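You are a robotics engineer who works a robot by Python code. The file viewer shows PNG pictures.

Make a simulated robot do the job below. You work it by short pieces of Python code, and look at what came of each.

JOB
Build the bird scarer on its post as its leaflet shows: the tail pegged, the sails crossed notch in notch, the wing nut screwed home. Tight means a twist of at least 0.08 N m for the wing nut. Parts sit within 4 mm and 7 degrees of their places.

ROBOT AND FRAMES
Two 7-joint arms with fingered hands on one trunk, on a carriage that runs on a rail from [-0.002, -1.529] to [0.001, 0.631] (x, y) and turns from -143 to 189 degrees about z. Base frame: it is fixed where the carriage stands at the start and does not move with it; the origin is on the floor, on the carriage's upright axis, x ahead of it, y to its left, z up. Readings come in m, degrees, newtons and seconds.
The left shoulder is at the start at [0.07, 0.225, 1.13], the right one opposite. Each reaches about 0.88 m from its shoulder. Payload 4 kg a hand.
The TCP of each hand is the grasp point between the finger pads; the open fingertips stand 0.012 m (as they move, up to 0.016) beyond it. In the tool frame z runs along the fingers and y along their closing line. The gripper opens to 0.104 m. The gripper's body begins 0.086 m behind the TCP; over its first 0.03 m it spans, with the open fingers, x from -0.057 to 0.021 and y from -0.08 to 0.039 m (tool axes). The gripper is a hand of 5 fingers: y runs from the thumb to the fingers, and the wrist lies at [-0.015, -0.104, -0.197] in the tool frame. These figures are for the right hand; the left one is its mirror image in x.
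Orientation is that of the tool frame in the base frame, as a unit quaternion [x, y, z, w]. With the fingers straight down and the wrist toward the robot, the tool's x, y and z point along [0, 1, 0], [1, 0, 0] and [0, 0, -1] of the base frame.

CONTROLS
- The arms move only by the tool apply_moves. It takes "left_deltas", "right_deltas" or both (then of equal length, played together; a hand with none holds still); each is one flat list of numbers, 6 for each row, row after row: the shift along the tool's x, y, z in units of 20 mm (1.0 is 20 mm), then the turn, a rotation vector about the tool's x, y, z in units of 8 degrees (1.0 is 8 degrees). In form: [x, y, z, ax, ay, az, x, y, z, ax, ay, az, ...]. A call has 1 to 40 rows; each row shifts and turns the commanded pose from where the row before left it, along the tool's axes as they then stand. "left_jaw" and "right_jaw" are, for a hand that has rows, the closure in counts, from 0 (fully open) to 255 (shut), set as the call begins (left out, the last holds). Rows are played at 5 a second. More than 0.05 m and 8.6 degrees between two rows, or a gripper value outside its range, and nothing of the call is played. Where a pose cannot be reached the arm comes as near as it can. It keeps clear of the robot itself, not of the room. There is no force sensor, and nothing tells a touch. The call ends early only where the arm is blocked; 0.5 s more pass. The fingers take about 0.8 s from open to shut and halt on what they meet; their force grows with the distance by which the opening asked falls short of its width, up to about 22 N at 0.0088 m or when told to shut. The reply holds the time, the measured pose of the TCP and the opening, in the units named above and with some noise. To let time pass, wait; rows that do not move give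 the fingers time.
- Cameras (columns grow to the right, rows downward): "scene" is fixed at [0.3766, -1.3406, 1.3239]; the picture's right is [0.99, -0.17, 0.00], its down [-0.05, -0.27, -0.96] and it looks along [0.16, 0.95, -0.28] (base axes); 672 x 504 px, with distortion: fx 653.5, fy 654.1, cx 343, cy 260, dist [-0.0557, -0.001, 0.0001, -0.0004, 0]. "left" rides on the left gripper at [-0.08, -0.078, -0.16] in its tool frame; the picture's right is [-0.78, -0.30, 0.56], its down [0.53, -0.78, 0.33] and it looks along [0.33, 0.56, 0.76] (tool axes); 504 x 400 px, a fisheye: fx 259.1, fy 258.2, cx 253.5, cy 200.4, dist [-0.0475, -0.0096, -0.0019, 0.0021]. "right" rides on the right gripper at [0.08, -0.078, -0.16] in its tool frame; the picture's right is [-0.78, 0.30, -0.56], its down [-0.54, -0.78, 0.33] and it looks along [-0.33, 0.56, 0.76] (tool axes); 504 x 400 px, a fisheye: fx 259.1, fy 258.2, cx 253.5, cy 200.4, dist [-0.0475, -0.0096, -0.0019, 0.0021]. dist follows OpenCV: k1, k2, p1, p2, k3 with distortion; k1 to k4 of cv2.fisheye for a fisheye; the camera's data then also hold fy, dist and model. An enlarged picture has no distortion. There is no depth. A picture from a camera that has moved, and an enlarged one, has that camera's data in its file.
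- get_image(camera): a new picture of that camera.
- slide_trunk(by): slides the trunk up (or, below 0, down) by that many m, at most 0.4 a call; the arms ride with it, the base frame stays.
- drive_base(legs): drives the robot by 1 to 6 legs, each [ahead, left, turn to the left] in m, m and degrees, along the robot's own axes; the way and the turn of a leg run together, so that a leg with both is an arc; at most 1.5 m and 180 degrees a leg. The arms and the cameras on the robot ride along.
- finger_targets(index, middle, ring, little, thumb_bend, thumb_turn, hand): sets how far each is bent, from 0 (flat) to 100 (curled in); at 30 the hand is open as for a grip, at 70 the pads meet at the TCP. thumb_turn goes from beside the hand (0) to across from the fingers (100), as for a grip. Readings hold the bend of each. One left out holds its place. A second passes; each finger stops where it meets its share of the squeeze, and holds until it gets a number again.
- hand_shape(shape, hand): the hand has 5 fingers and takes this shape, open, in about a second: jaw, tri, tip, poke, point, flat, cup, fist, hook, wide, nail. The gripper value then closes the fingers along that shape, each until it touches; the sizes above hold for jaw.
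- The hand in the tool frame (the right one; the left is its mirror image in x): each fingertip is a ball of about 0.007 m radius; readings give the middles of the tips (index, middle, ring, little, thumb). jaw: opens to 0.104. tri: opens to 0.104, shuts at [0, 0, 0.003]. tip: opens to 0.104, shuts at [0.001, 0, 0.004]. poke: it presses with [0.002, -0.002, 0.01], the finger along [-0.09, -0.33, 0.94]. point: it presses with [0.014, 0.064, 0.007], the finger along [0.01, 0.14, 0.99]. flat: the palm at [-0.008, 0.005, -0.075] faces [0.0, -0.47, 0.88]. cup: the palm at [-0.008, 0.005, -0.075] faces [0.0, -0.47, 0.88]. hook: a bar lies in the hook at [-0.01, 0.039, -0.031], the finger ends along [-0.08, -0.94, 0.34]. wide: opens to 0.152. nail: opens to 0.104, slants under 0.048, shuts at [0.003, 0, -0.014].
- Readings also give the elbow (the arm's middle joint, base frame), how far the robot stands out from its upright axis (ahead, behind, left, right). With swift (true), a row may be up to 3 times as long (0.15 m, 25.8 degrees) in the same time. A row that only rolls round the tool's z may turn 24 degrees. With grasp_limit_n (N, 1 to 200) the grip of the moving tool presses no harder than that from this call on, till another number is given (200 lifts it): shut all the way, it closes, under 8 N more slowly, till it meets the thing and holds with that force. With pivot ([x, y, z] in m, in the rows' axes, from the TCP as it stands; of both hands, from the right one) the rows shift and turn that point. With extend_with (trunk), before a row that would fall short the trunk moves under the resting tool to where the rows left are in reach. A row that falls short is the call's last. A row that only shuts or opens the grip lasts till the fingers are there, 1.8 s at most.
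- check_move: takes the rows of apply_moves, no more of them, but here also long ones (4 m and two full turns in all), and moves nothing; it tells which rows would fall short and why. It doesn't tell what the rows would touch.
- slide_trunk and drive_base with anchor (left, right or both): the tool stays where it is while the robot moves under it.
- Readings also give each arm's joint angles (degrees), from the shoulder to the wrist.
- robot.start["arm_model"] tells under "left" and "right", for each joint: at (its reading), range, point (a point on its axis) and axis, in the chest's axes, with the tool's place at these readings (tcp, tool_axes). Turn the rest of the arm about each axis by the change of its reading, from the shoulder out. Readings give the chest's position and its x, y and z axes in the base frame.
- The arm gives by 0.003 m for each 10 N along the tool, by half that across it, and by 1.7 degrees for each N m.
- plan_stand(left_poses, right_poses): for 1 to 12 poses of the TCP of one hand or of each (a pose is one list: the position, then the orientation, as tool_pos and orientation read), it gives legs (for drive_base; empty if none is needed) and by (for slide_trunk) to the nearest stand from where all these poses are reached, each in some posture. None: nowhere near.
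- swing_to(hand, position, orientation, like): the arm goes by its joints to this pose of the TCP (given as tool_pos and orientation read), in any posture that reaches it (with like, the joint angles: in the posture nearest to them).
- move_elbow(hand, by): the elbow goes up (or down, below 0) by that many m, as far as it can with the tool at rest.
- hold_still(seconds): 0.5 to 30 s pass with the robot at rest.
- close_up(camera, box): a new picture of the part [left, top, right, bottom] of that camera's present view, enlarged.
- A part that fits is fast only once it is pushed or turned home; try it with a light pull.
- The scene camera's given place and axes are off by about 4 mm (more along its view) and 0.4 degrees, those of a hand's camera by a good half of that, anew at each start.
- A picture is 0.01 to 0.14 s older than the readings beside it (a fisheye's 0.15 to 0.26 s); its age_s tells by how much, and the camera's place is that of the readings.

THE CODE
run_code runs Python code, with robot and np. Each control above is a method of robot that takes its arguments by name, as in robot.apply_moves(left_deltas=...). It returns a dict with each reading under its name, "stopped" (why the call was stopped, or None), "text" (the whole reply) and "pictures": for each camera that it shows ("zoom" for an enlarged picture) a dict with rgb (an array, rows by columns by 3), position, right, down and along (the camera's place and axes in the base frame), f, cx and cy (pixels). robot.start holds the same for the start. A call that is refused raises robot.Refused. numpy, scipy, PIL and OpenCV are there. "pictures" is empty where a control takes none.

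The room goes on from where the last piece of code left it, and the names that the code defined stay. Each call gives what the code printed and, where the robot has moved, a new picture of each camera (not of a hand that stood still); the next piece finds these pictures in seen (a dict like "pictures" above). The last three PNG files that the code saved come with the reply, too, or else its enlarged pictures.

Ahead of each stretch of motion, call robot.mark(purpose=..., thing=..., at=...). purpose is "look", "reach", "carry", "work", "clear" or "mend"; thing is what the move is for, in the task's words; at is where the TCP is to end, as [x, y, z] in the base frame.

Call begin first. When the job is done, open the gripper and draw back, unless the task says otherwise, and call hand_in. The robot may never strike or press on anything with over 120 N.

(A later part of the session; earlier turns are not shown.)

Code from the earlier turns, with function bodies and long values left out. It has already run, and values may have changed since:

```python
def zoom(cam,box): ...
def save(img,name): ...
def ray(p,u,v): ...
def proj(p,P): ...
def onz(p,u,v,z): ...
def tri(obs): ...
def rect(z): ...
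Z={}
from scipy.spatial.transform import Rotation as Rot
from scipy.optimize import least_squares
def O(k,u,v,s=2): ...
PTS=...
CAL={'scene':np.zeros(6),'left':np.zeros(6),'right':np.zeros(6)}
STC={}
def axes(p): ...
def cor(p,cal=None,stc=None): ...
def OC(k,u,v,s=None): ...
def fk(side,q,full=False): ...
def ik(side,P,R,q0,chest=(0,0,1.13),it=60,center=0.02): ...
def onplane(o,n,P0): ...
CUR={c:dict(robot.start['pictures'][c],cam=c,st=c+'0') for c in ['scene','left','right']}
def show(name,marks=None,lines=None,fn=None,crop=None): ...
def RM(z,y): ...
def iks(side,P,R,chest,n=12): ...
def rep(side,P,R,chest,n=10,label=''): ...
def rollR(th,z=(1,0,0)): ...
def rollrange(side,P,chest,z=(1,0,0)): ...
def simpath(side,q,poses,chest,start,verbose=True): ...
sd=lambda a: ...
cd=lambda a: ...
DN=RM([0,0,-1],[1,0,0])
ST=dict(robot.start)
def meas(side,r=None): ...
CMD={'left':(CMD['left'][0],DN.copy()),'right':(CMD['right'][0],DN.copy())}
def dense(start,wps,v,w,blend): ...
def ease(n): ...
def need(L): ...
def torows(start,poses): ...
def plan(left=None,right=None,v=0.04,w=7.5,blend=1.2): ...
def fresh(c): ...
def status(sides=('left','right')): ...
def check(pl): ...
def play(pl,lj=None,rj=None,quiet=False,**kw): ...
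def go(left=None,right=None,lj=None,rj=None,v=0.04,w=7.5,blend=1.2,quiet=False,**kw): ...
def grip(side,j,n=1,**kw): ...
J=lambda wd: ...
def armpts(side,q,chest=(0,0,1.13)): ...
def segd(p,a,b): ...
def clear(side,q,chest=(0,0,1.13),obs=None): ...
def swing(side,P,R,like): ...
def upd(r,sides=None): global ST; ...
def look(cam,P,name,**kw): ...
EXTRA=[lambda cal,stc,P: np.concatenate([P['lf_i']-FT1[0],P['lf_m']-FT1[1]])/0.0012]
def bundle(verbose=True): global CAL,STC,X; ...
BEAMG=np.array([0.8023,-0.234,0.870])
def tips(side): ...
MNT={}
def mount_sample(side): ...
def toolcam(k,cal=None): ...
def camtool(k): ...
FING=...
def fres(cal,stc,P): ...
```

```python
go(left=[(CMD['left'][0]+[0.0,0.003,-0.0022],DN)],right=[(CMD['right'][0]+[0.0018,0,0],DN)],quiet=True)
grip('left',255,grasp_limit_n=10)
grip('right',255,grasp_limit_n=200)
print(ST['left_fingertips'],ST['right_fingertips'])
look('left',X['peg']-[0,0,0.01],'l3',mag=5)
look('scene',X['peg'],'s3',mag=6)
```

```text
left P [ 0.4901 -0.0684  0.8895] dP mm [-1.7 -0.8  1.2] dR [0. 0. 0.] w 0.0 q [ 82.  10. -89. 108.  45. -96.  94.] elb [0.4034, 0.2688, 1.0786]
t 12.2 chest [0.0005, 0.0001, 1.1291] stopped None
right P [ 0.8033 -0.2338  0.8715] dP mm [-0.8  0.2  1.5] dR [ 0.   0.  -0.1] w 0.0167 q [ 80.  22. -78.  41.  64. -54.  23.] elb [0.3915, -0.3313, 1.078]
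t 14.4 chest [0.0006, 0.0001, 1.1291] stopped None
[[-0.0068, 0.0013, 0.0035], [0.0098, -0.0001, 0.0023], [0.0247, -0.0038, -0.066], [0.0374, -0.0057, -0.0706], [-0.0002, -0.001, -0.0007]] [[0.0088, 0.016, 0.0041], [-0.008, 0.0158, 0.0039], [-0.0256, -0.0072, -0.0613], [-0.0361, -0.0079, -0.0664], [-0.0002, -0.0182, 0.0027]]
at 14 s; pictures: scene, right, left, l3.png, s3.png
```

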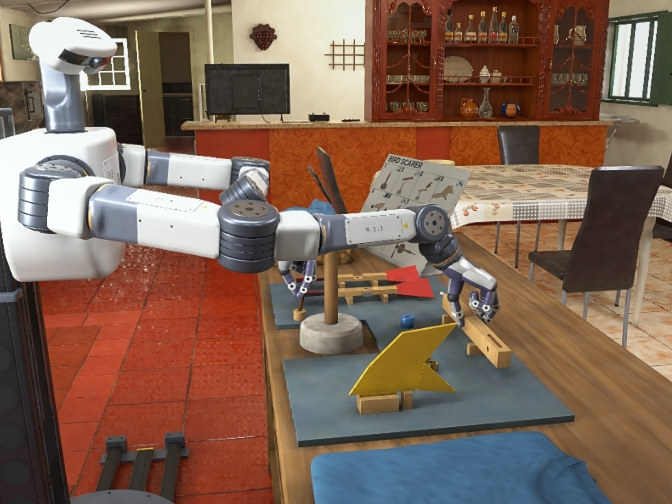

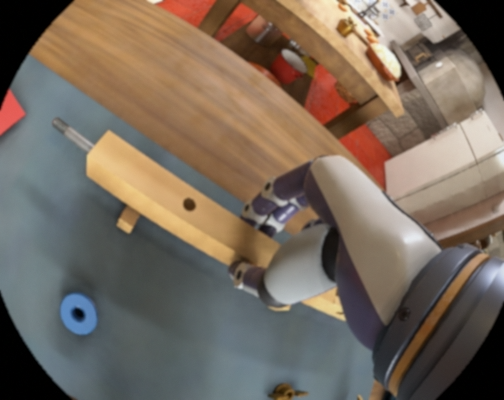

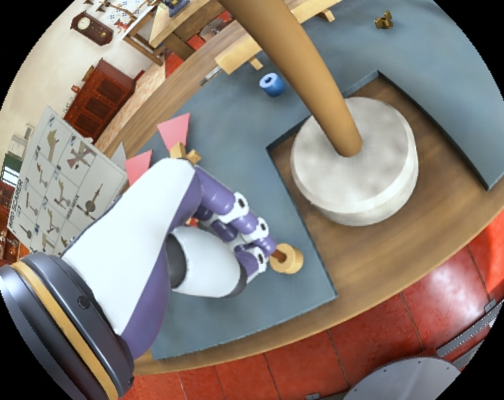

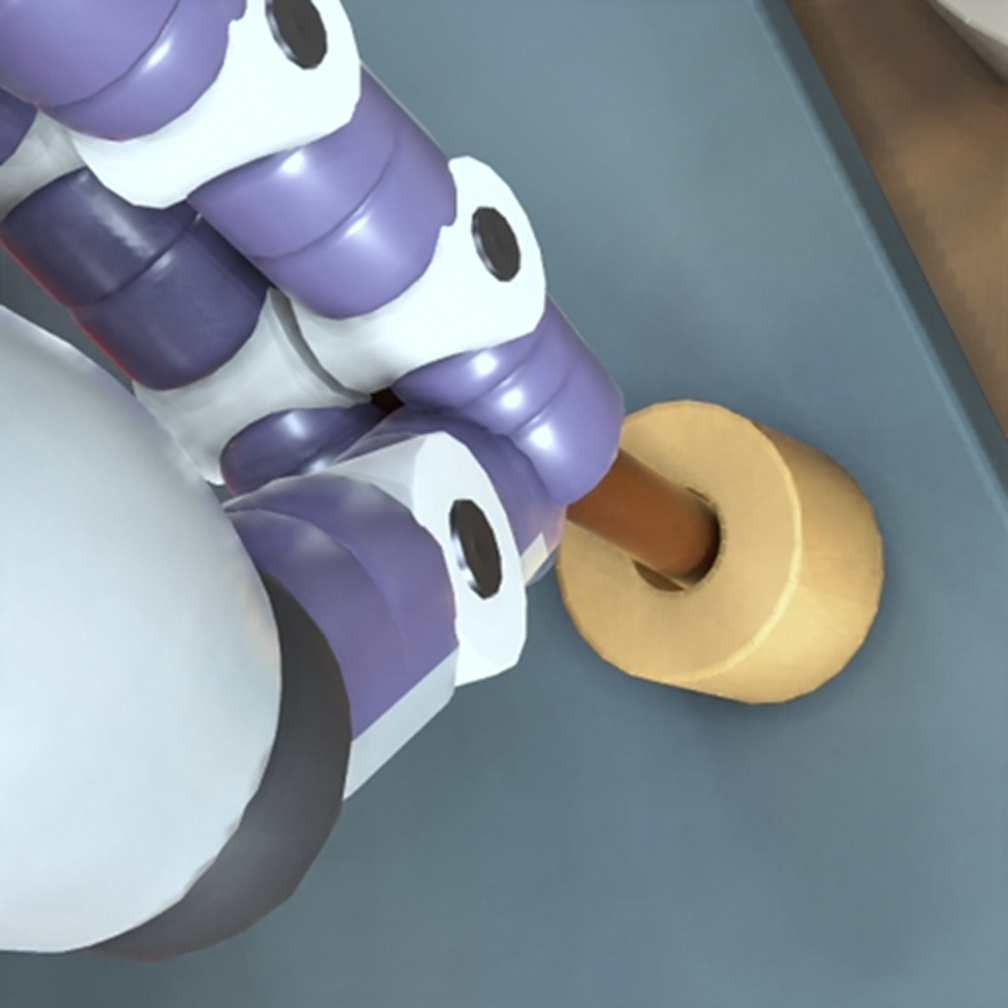

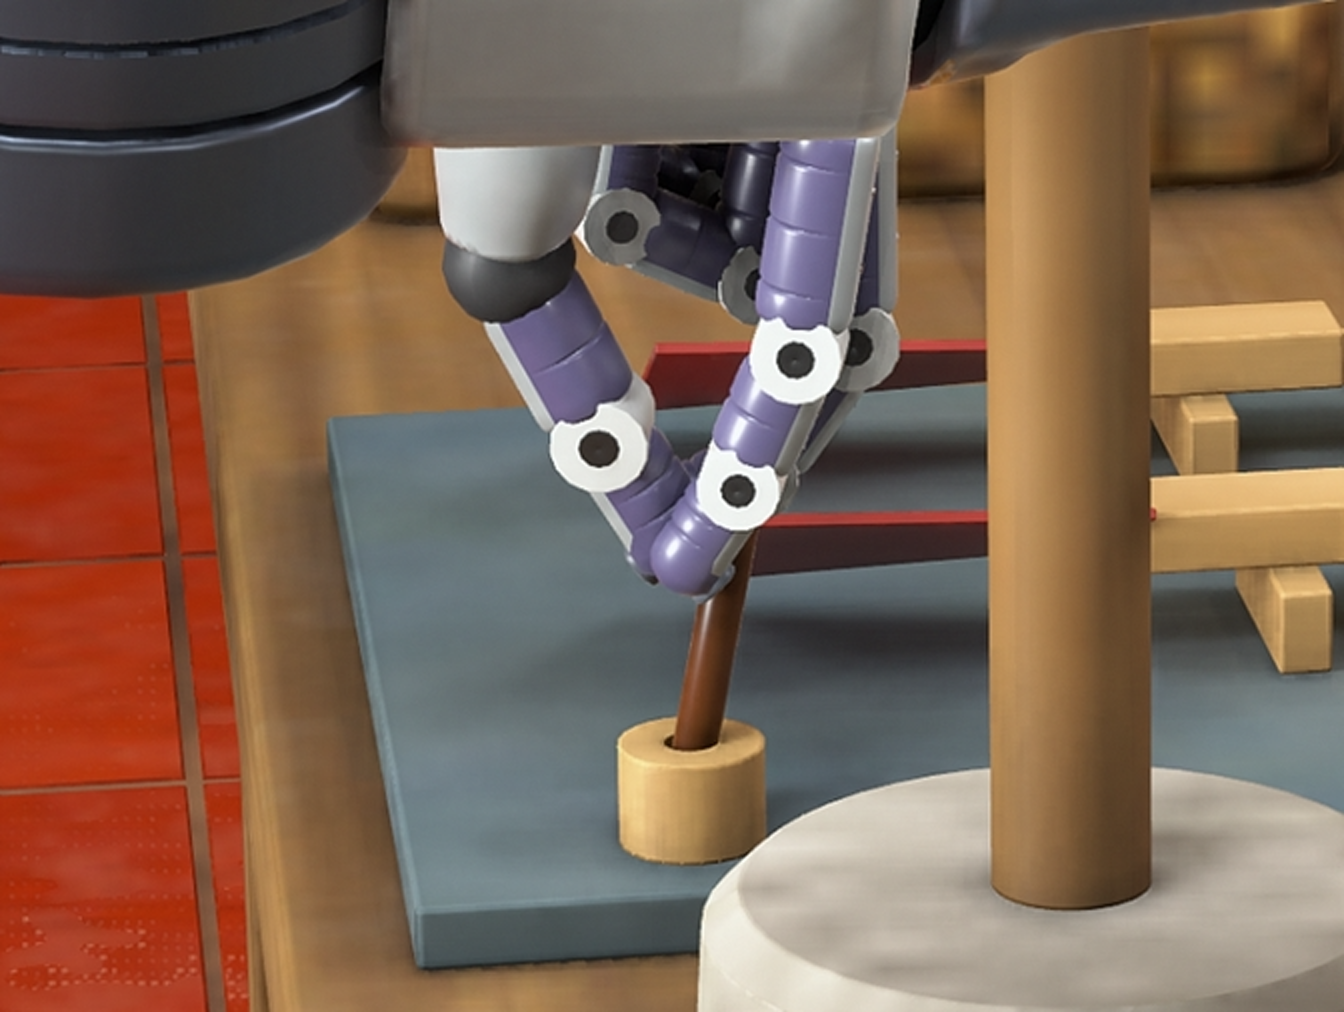

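```python
robot.mark(purpose='mend',thing='peg',at=[0.49,-0.068,0.912])
go(left=[(CMD['left'][0]+[-0.002,0,0.022],DN)],v=0.008)
look('scene',X['peg'],'s4',mag=6)
```

```text
left P [ 0.4884 -0.0686  0.912 ] dP mm [-1.4 -1.   1.7] dR [0. 0. 0.] w 0.0 q [ 83.  10. -87. 108.  47. -98.  94.] elb [0.4066, 0.265, 1.0904]
t 15.5 chest [0.0006, 0.0002, 1.1291] stopped None
at 16 s; pictures: scene, left, s4.png
```

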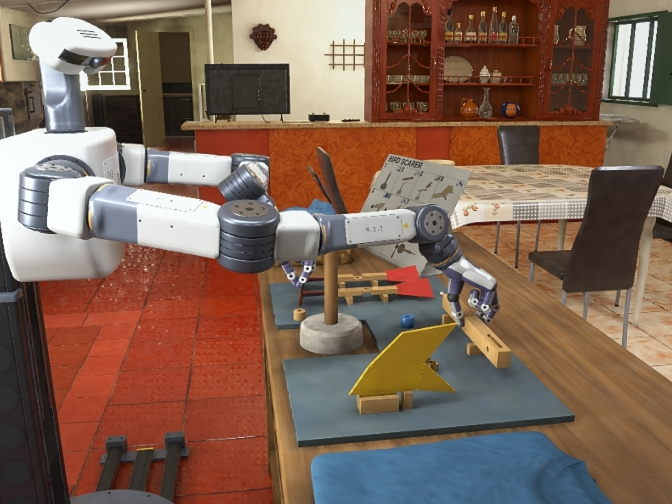

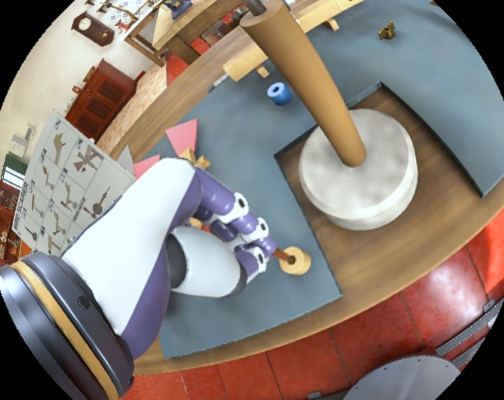

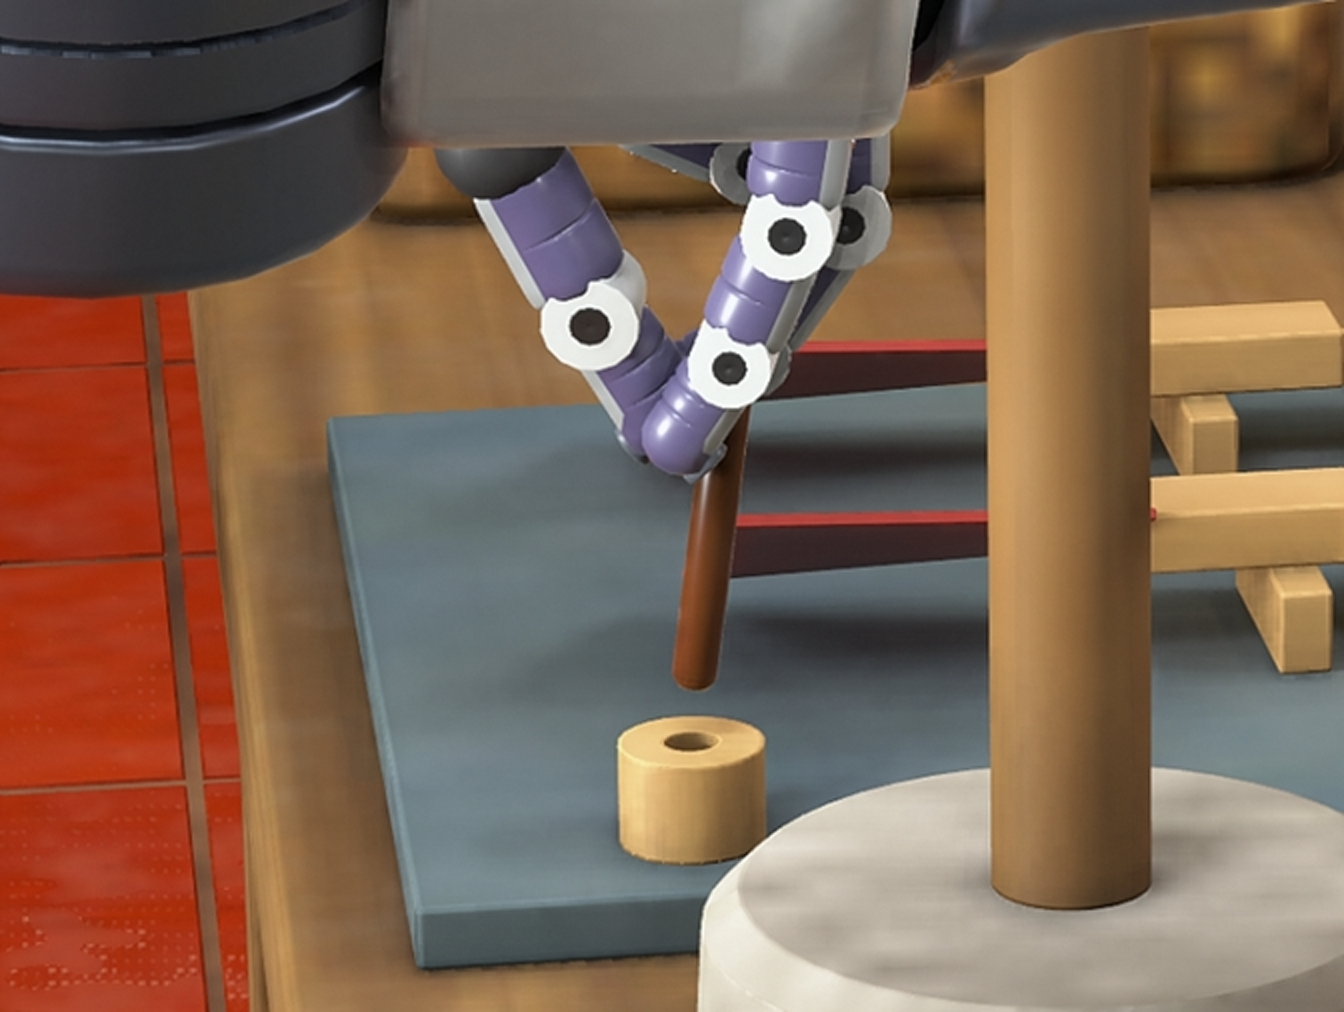

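```python
look('left',X['holder']+[0,0,0.01],'l4',mag=6,marks=[X['holder']])
print(ST['left_fingertips'],ST['left_bend'])
```

```text
[[-0.0068, 0.0013, 0.0035], [0.0098, -0.0001, 0.0023], [0.0247, -0.0038, -0.066], [0.0374, -0.0057, -0.0706], [-0.0002, -0.001, -0.0007]] [71.0, 72.0, 100.0, 100.0, 73.0, 100.0]
at 16 s; pictures: l4.png
```

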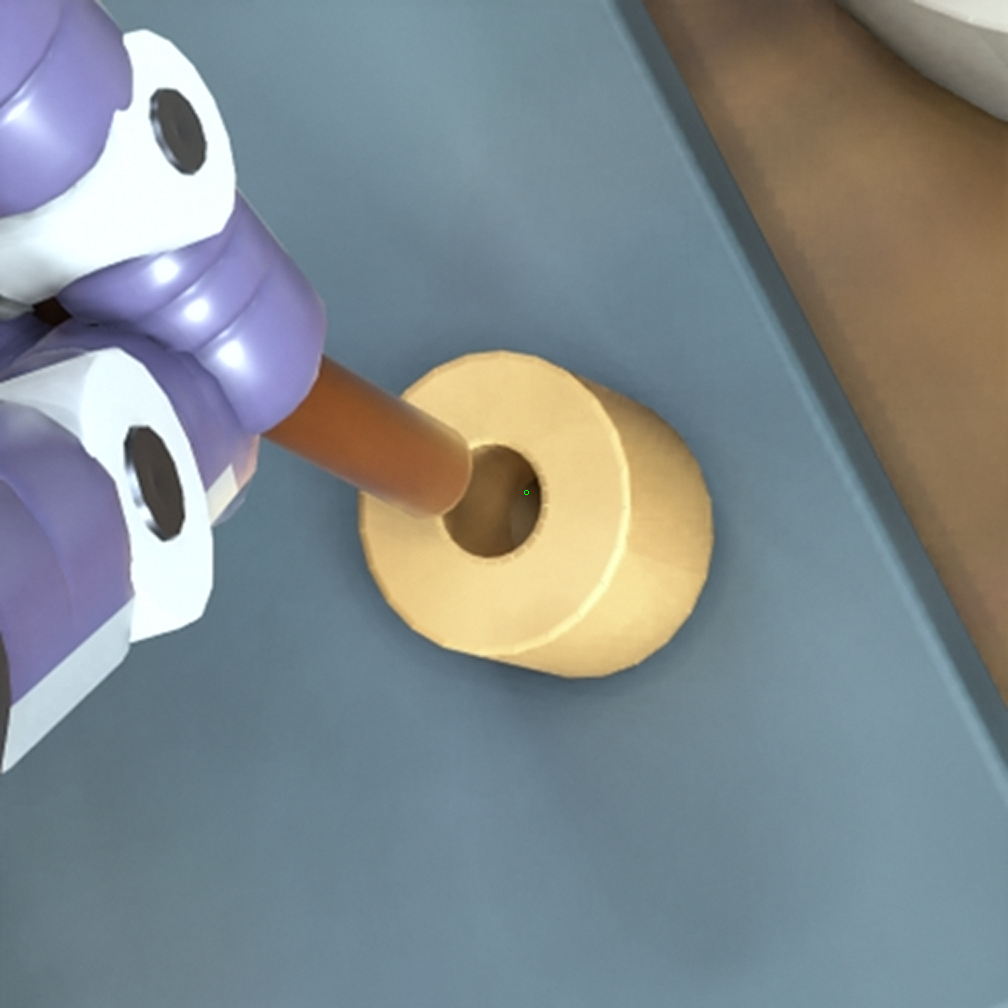

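```python
def reg(obs,sig=(0.0012,0.002)):
    """fit the stance correction of one hand-camera stance from known points: (key,u,v,P)"""
    st=Z[obs[0][0]]['st']
    def res(x):
        r=[]
        for k,u,v,P in obs: r+=list(((proj(cor(Z[k],CAL,{st:x}),np.array(P))[0]+.5)*2-.5-[u,v])/1.5)
        return np.concatenate([r,x[:3]/sig[0],x[3:]/sig[1]])
    s=least_squares(res,np.zeros(6),x_scale=0.001); STC[st]=s.x
    print('reg',st,(s.x[:3]*1000).round(1),np.degrees(s.x[3:]).round(2),'res',(res(s.x)[:-6]*1.5).round(1))
reg([('l4',495,503,X['holder'])])
t_,e=tri([OC('l4',432,470),OC('s4',694,681)]); print(t_,e,t_-X['holder'])
print(camtool('l4')[0],CMD['left'][0])
```

```text
reg left9 [ 2.3 -0.8 -0.2] [ 0.03  0.09 -0.03] res [ 0.3 -0.1]
[ 0.4937 -0.0694  0.8607] [0.0001 0.0001] [ 0.0009 -0.0003  0.0115]
[ 0.4887 -0.0699  0.9111] [ 0.4898 -0.0676  0.9103]
at 16 s; pictures: none, as the robot has not moved
```

```python
P0=CMD['left'][0].copy()
robot.mark(purpose='mend',thing='peg',at=[0.484,-0.067,0.888])
go(left=[(P0+[-0.001,0.0003,-0.010],DN),(P0+[-0.0015,0.0003,-0.015],DN),(P0+[-0.006,0.0003,-0.022],DN)],v=0.005,blend=0.5)
look('scene',X['peg'],'s5',mag=6)
```

```text
left P [ 0.4831 -0.0668  0.8903] dP mm [-0.7  0.5  2. ] dR [0. 0. 0.] w 0.0 q [ 82.  10. -89. 109.  45. -96.  96.] elb [0.4038, 0.2703, 1.0821]
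t 17.0 chest [0.0006, 0.0001, 1.1286] stopped None
at 17 s; pictures: scene, left, s5.png
```

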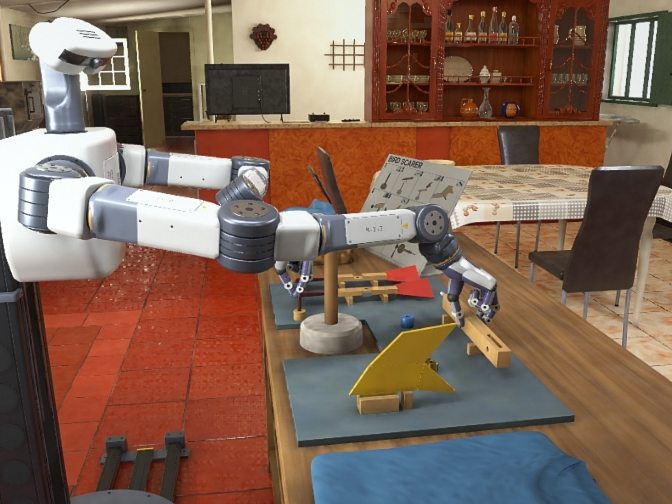

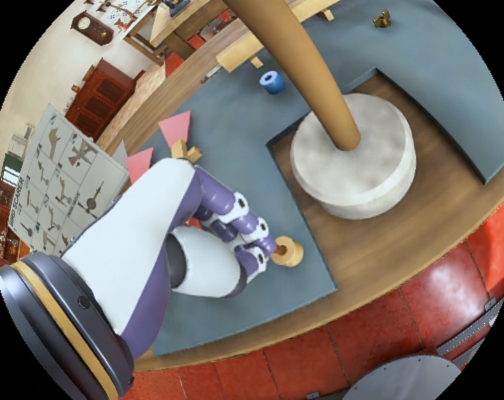

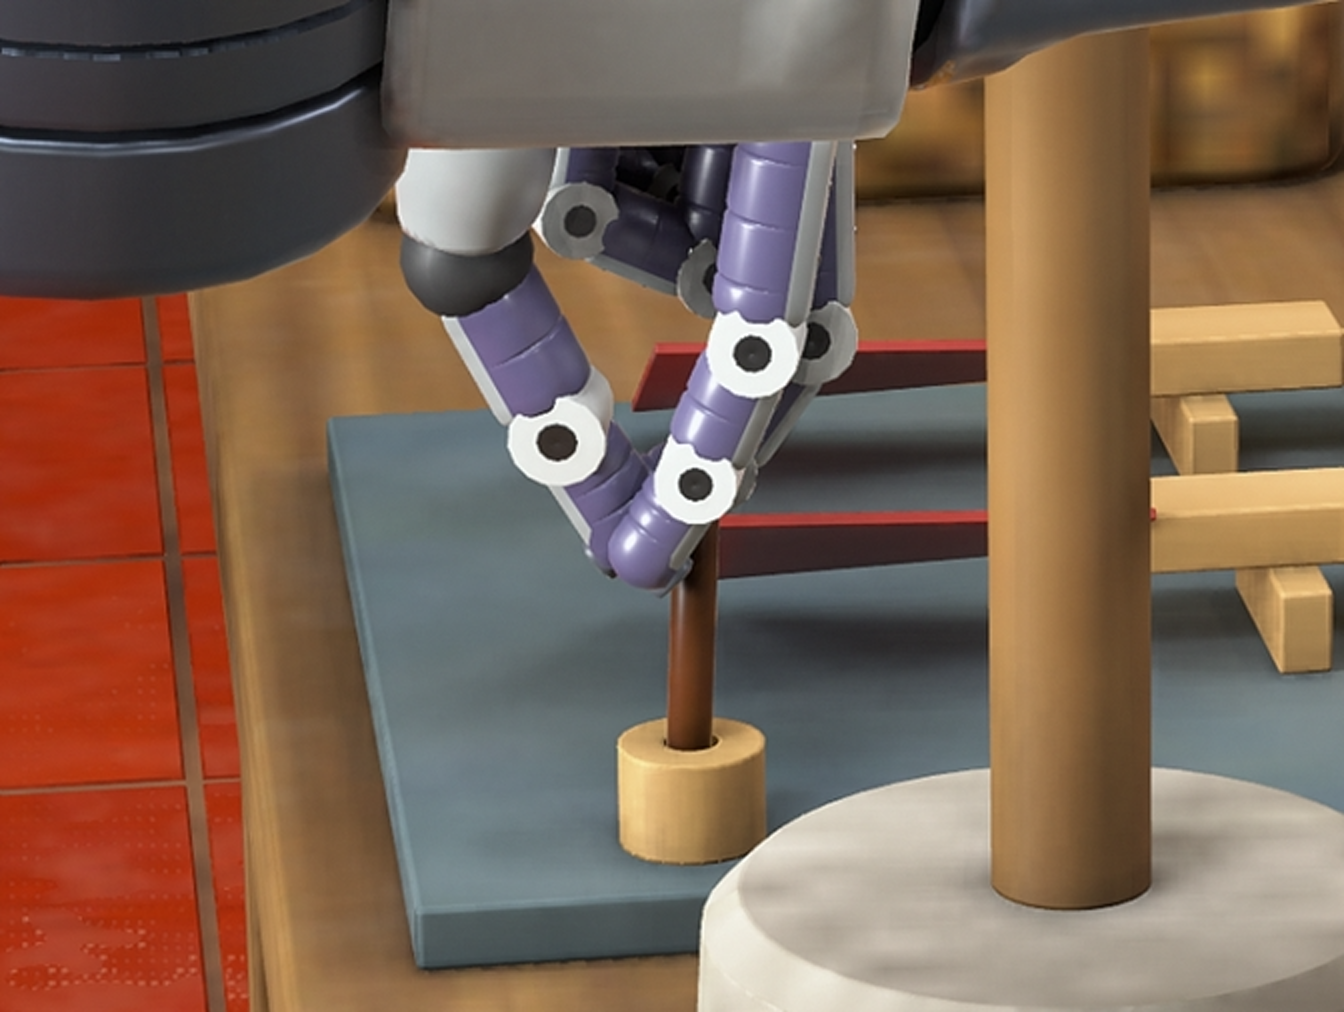

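```python
r=robot.finger_targets(index=52,middle=92,thumb_bend=48,hand='left'); upd(r)
print(ST['left_fingertips'],ST['left_bend'])
look('scene',X['peg'],'s6',mag=6)
```

```text
[[-0.005, 0.0115, 0.0028], [0.0102, -0.0139, -0.0098], [0.0247, -0.0038, -0.066], [0.0374, -0.0057, -0.0706], [0.0045, -0.0355, 0.0043]] [68.0, 78.0, 100.0, 100.0, 52.0, 100.0]
at 18 s; pictures: scene, left, s6.png
```

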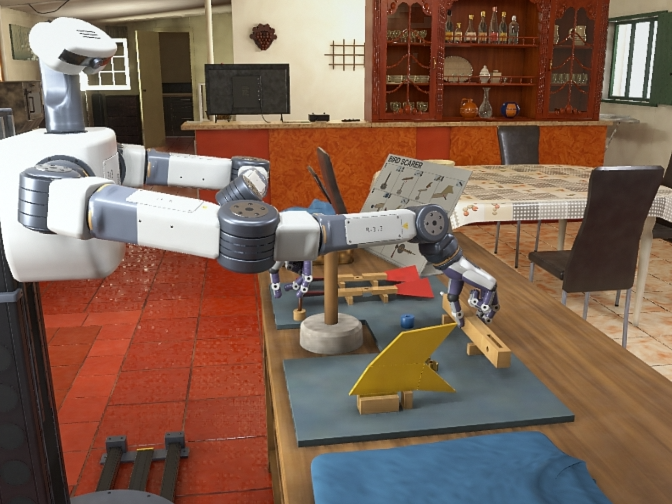

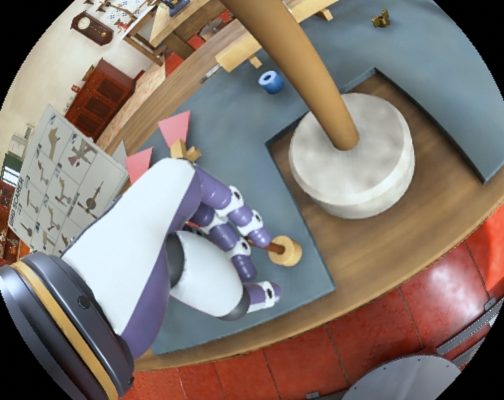

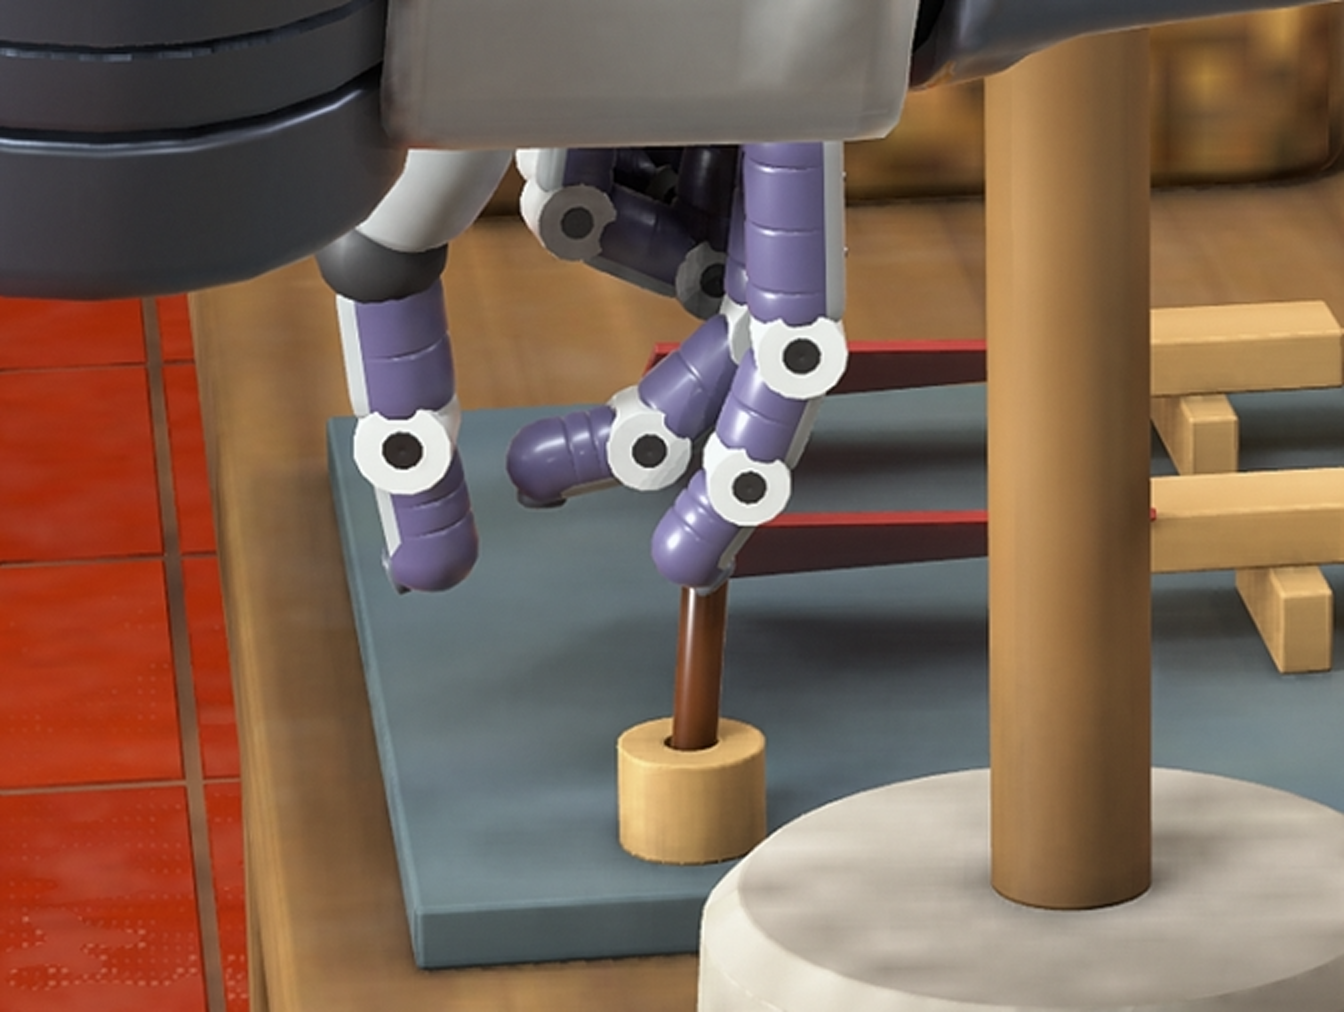

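```python
P0=CMD['left'][0].copy()
go(left=[(P0+[0.0,-0.003,0.008],DN),(P0+[0.006,-0.002,0.022],DN)],v=0.012,blend=0.5)
r=robot.hand_shape(shape='tip',hand='left'); upd(r)
print(ST['left_fingertips'],ST['left_bend'])
look('scene',X['peg'],'s7',mag=6)
look('left',X['peg']-[0,0,0.02],'l7',mag=6,marks=[X['holder'],X['peg']])
```

```text
left P [ 0.4876 -0.0675  0.9099] dP mm [-2.2  1.8 -0.4] dR [0. 0. 0.] w 0.0445 q [ 84.  10. -87. 108.  47. -97.  94.] elb [0.4063, 0.2669, 1.0901]
t 19.3 chest [0.0005, 0.0001, 1.1286] stopped None
[[-0.0001, 0.0571, 0.0033], [0.0097, -0.006, -0.045], [0.025, -0.007, -0.059], [0.036, -0.0075, -0.064], [0.0001, -0.0571, 0.0021]] [32.0, 92.0, 98.0, 98.0, 31.0, 99.0]
at 20 s; pictures: scene, left, s7.png, l7.png
```

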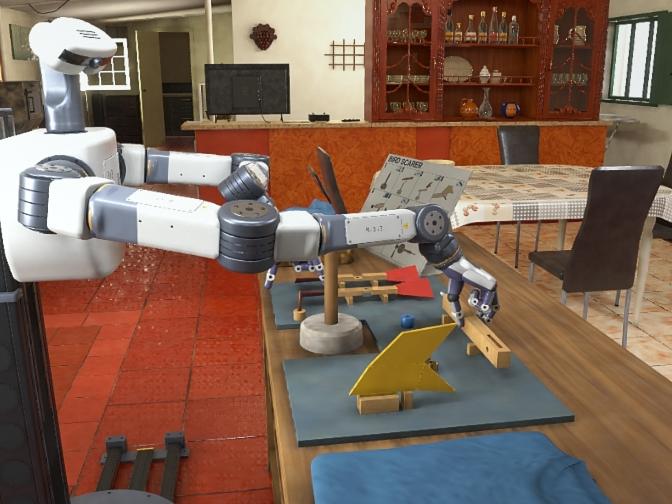

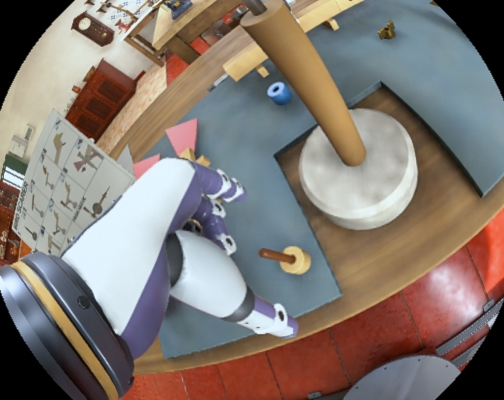

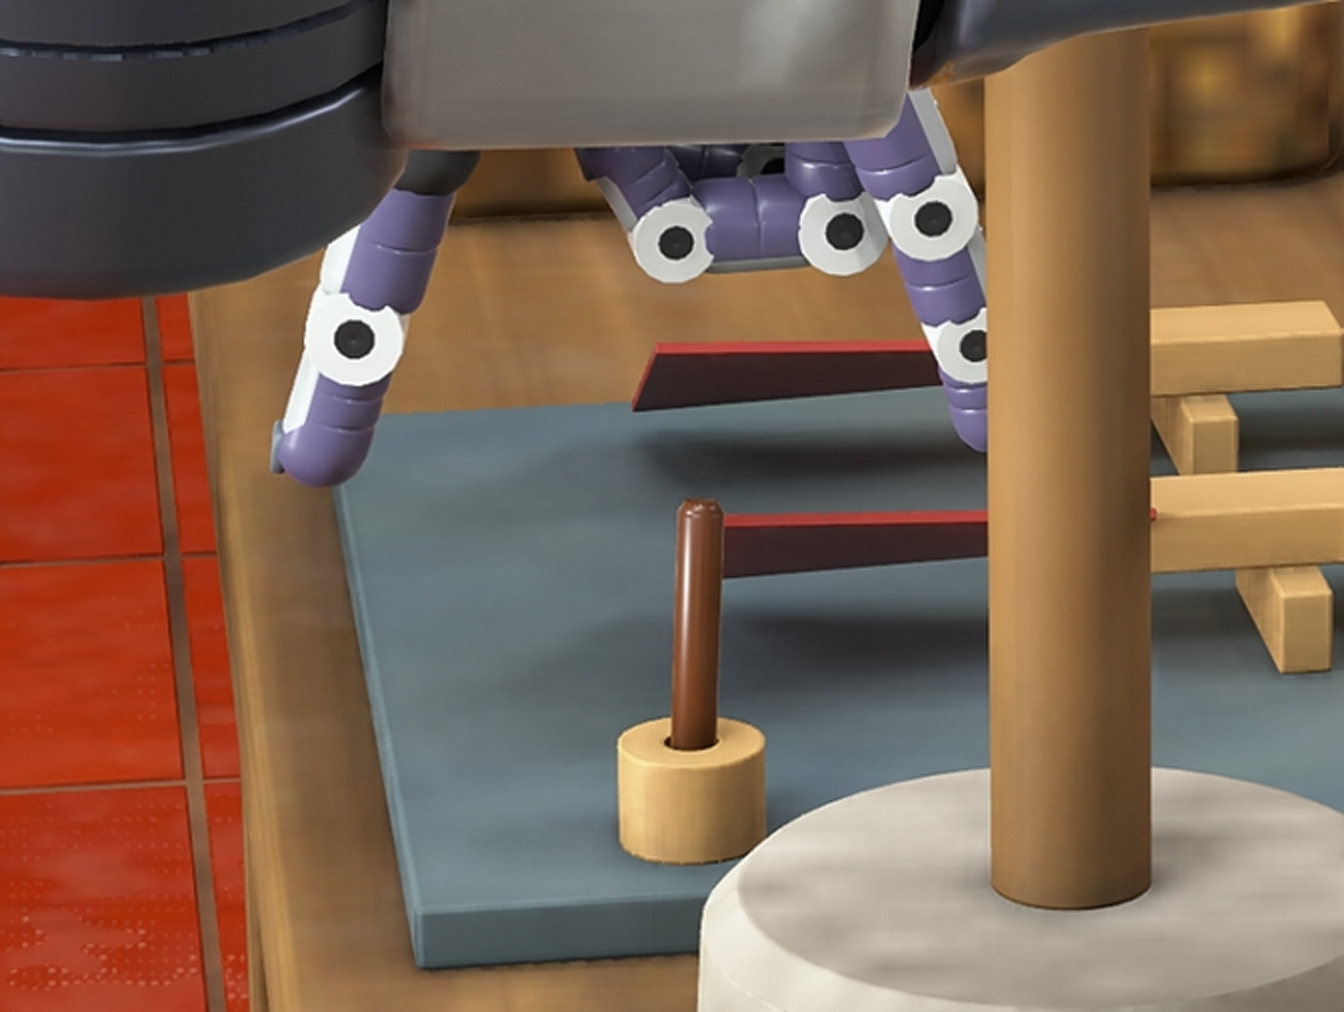

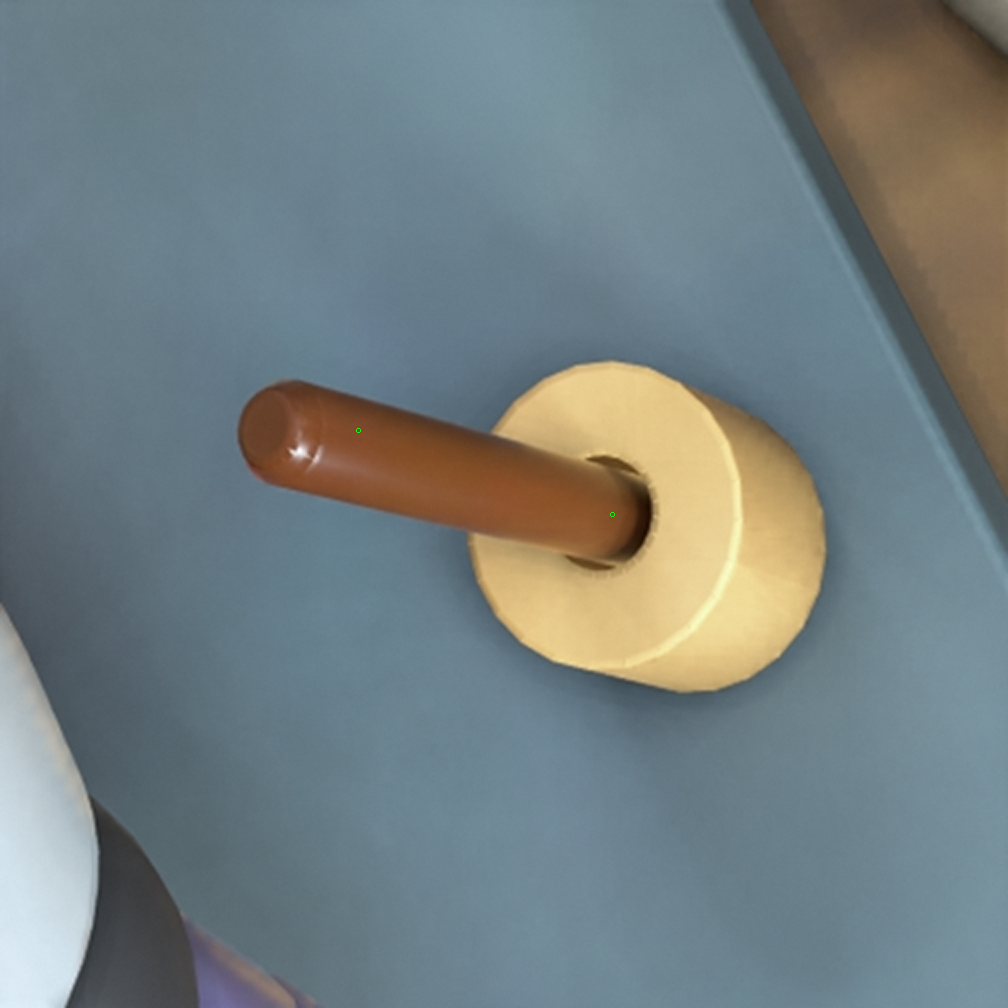

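```python
reg([('l7',604,515,X['holder'])])
top,e=tri([OC('l7',268,425),OC('s7',700,504)]); print(top,e)
low=onplane(OC('s7',695,740),[0,0,1],X['holder']); low2=onplane(OC('l7',596,508),[0,0,1],X['holder']); print(low,low2)
low=np.array([low2[0],low2[1],X['holder'][2]])
ax=(low-top)/np.linalg.norm(low-top); print(ax,np.degrees(np.arccos(-ax[2])))
Pt,Rt=camtool('l7'); off=Pt-CMD['left'][0]; print('true-cmd',off)
RP=RM(ax,[1,0,0]); PP=top+ax*(0.0075-0.0035)
print(PP)
robot.mark(purpose='reach',thing='peg',at=list(PP))
go(left=[(PP-off*0.7-ax*0.012,RP),(PP-off*0.7,RP)],lj=J(0.022),v=0.007,blend=0.5)
print(ST['left_fingertips'])
look('scene',X['peg'],'s8',mag=6)
look('left',X['peg']-[0,0,0.015],'l8',mag=5)
```

```text
reg left10 [ 0.6 -0.  -0.1] [ 0.    0.02 -0.01] res [ 0.1 -0. ]
[ 0.4962 -0.0627  0.8909] [0.0004 0.0004]
[ 0.4938 -0.0677  0.8492] [ 0.4936 -0.0687  0.8492]
[-0.061  -0.1425 -0.9879] 8.915588205182464
true-cmd [-0.001  -0.0001 -0.0005]
[ 0.496  -0.0633  0.8869]
left P [ 0.4966 -0.0623  0.889 ] dP mm [-0.   0.9  1.7] dR [-0.1 -0.1  0.3] w 0.0272 q [ 78.  16. -85. 109.  46. -88.  94.] elb [0.3942, 0.3023, 1.0647]
t 22.0 chest [0.0005, 0.0, 1.1287] stopped None
[[-0.0009, 0.0175, 0.0035], [0.0085, -0.0044, -0.048], [0.0253, -0.0082, -0.0547], [0.0364, -0.0075, -0.0615], [0.0, -0.0188, 0.0023]]
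at 22 s; pictures: scene, left, s8.png, l8.png
```

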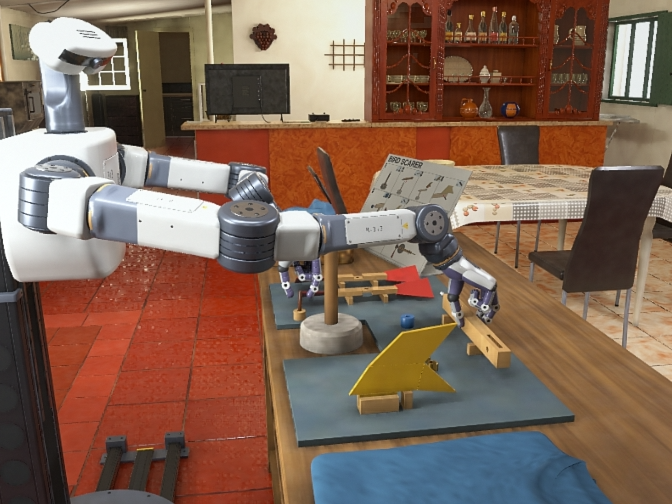

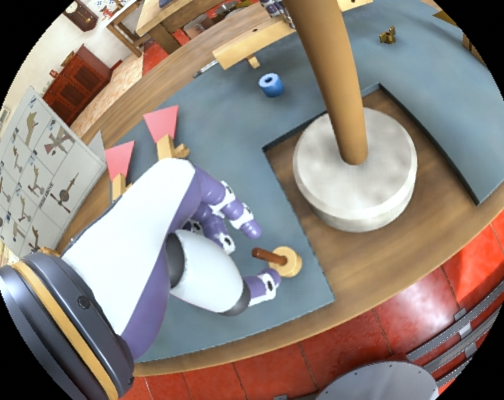

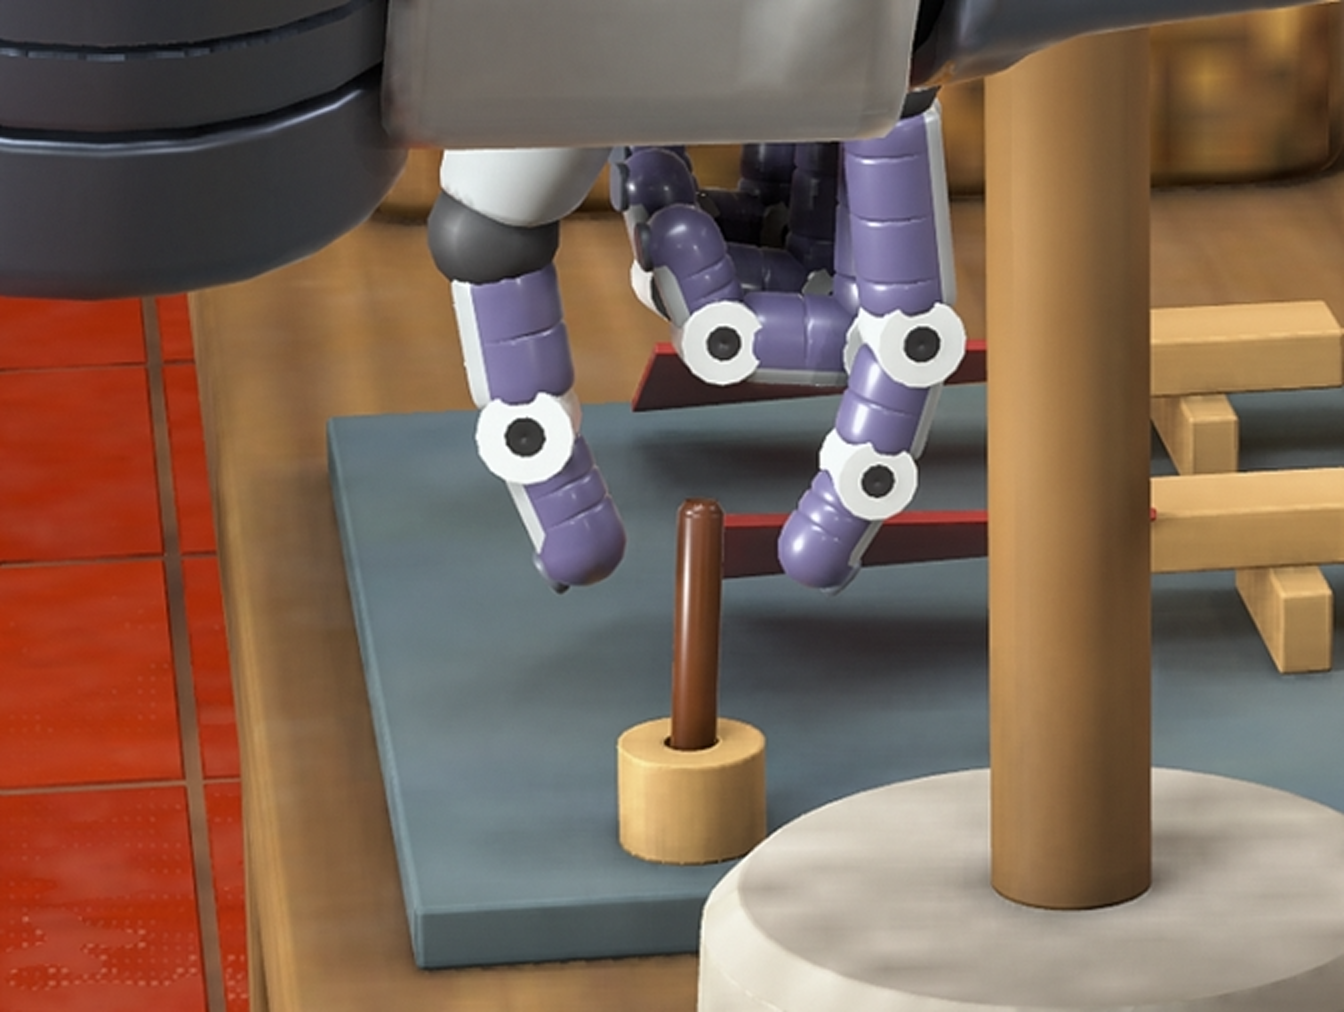

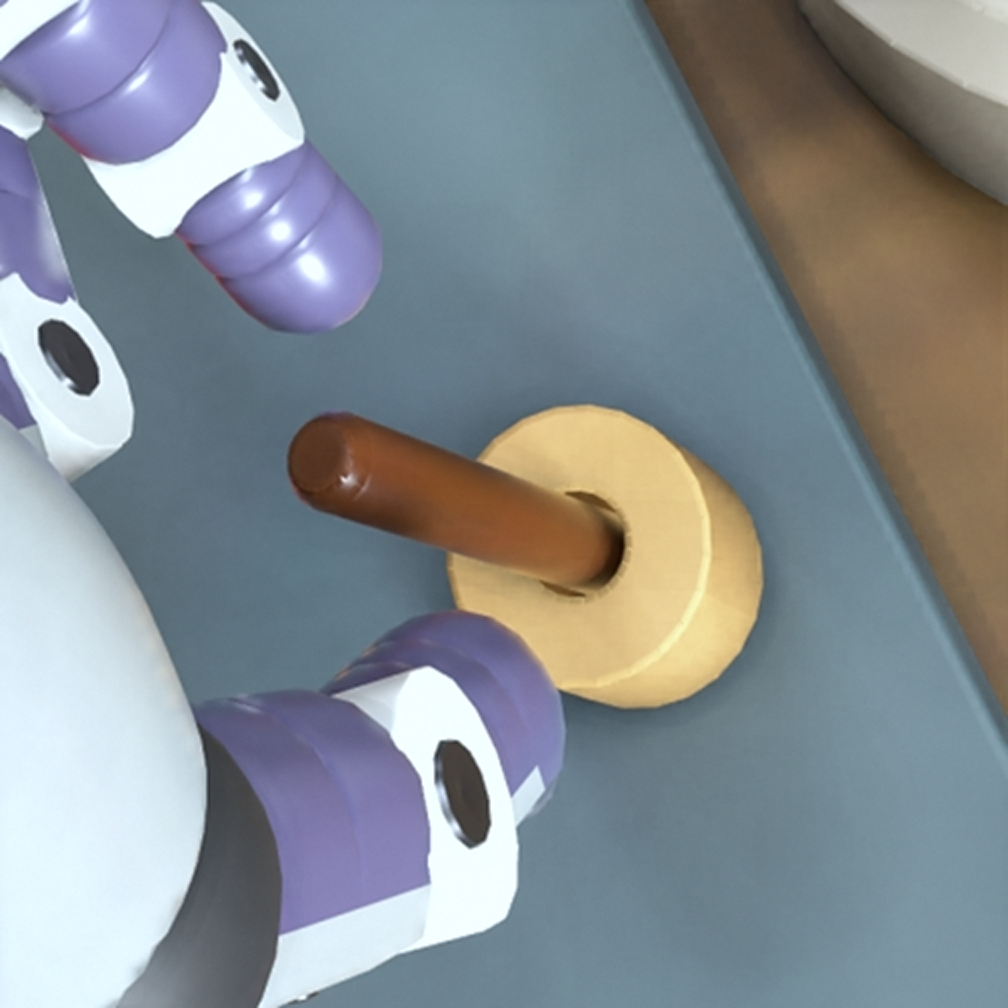

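```python
reg([('l8',580,546,X['holder']),('l8',316,455,top)])
fi,e1=tri([OC('l8',306,257),OC('s8',818,547)]); ft,e2=tri([OC('l8',466,714),OC('s8',583,541)])
for n,p in (('index',fi),('thumb',ft),('mid',(fi+ft)/2)): print(n,RP.T@(p-top))
print(e1,e2)
Pt,Rt=camtool('l8'); print('top in tool',Rt.T@(top-Pt))
```

```text
reg left11 [ 2.1 -0.8  1.7] [ 0.06 -0.01  0.  ] res [-1.8 -0.6  1.8  0.4]
index [-0.001   0.0202  0.0075]
thumb [-0.0014 -0.0208  0.0067]
mid [-0.0012 -0.0003  0.0071]
[0.0002 0.0002] [0.0004 0.0004]
top in tool [-0.0002 -0.0004 -0.0054]
at 22 s; pictures: none, as the robot has not moved
```

```python
go(left=[(CMD['left'][0]+RP@np.array([0.0008,0,0]),RP)],quiet=True)
grip('left',255,grasp_limit_n=10)
print(ST['left_fingertips'])
look('scene',X['peg'],'s9',mag=6)
look('left',X['peg']-[0,0,0.015],'l9',mag=5)
```

```text
left P [ 0.4959 -0.0617  0.8862] dP mm [-0.7  0.7 -1. ] dR [-0.1 -0.1  0.3] w 0.0022 q [ 78.  16. -85. 110.  46. -88.  94.] elb [0.396, 0.3014, 1.0618]
t 23.7 chest [0.0005, 0.0001, 1.1286] stopped None
[[-0.0019, 0.0066, 0.0038], [0.0095, -0.0031, -0.0488], [0.0251, -0.0077, -0.0578], [0.0357, -0.0078, -0.0639], [0.0006, -0.0096, 0.0028]]
at 24 s; pictures: scene, left, s9.png, l9.png
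```

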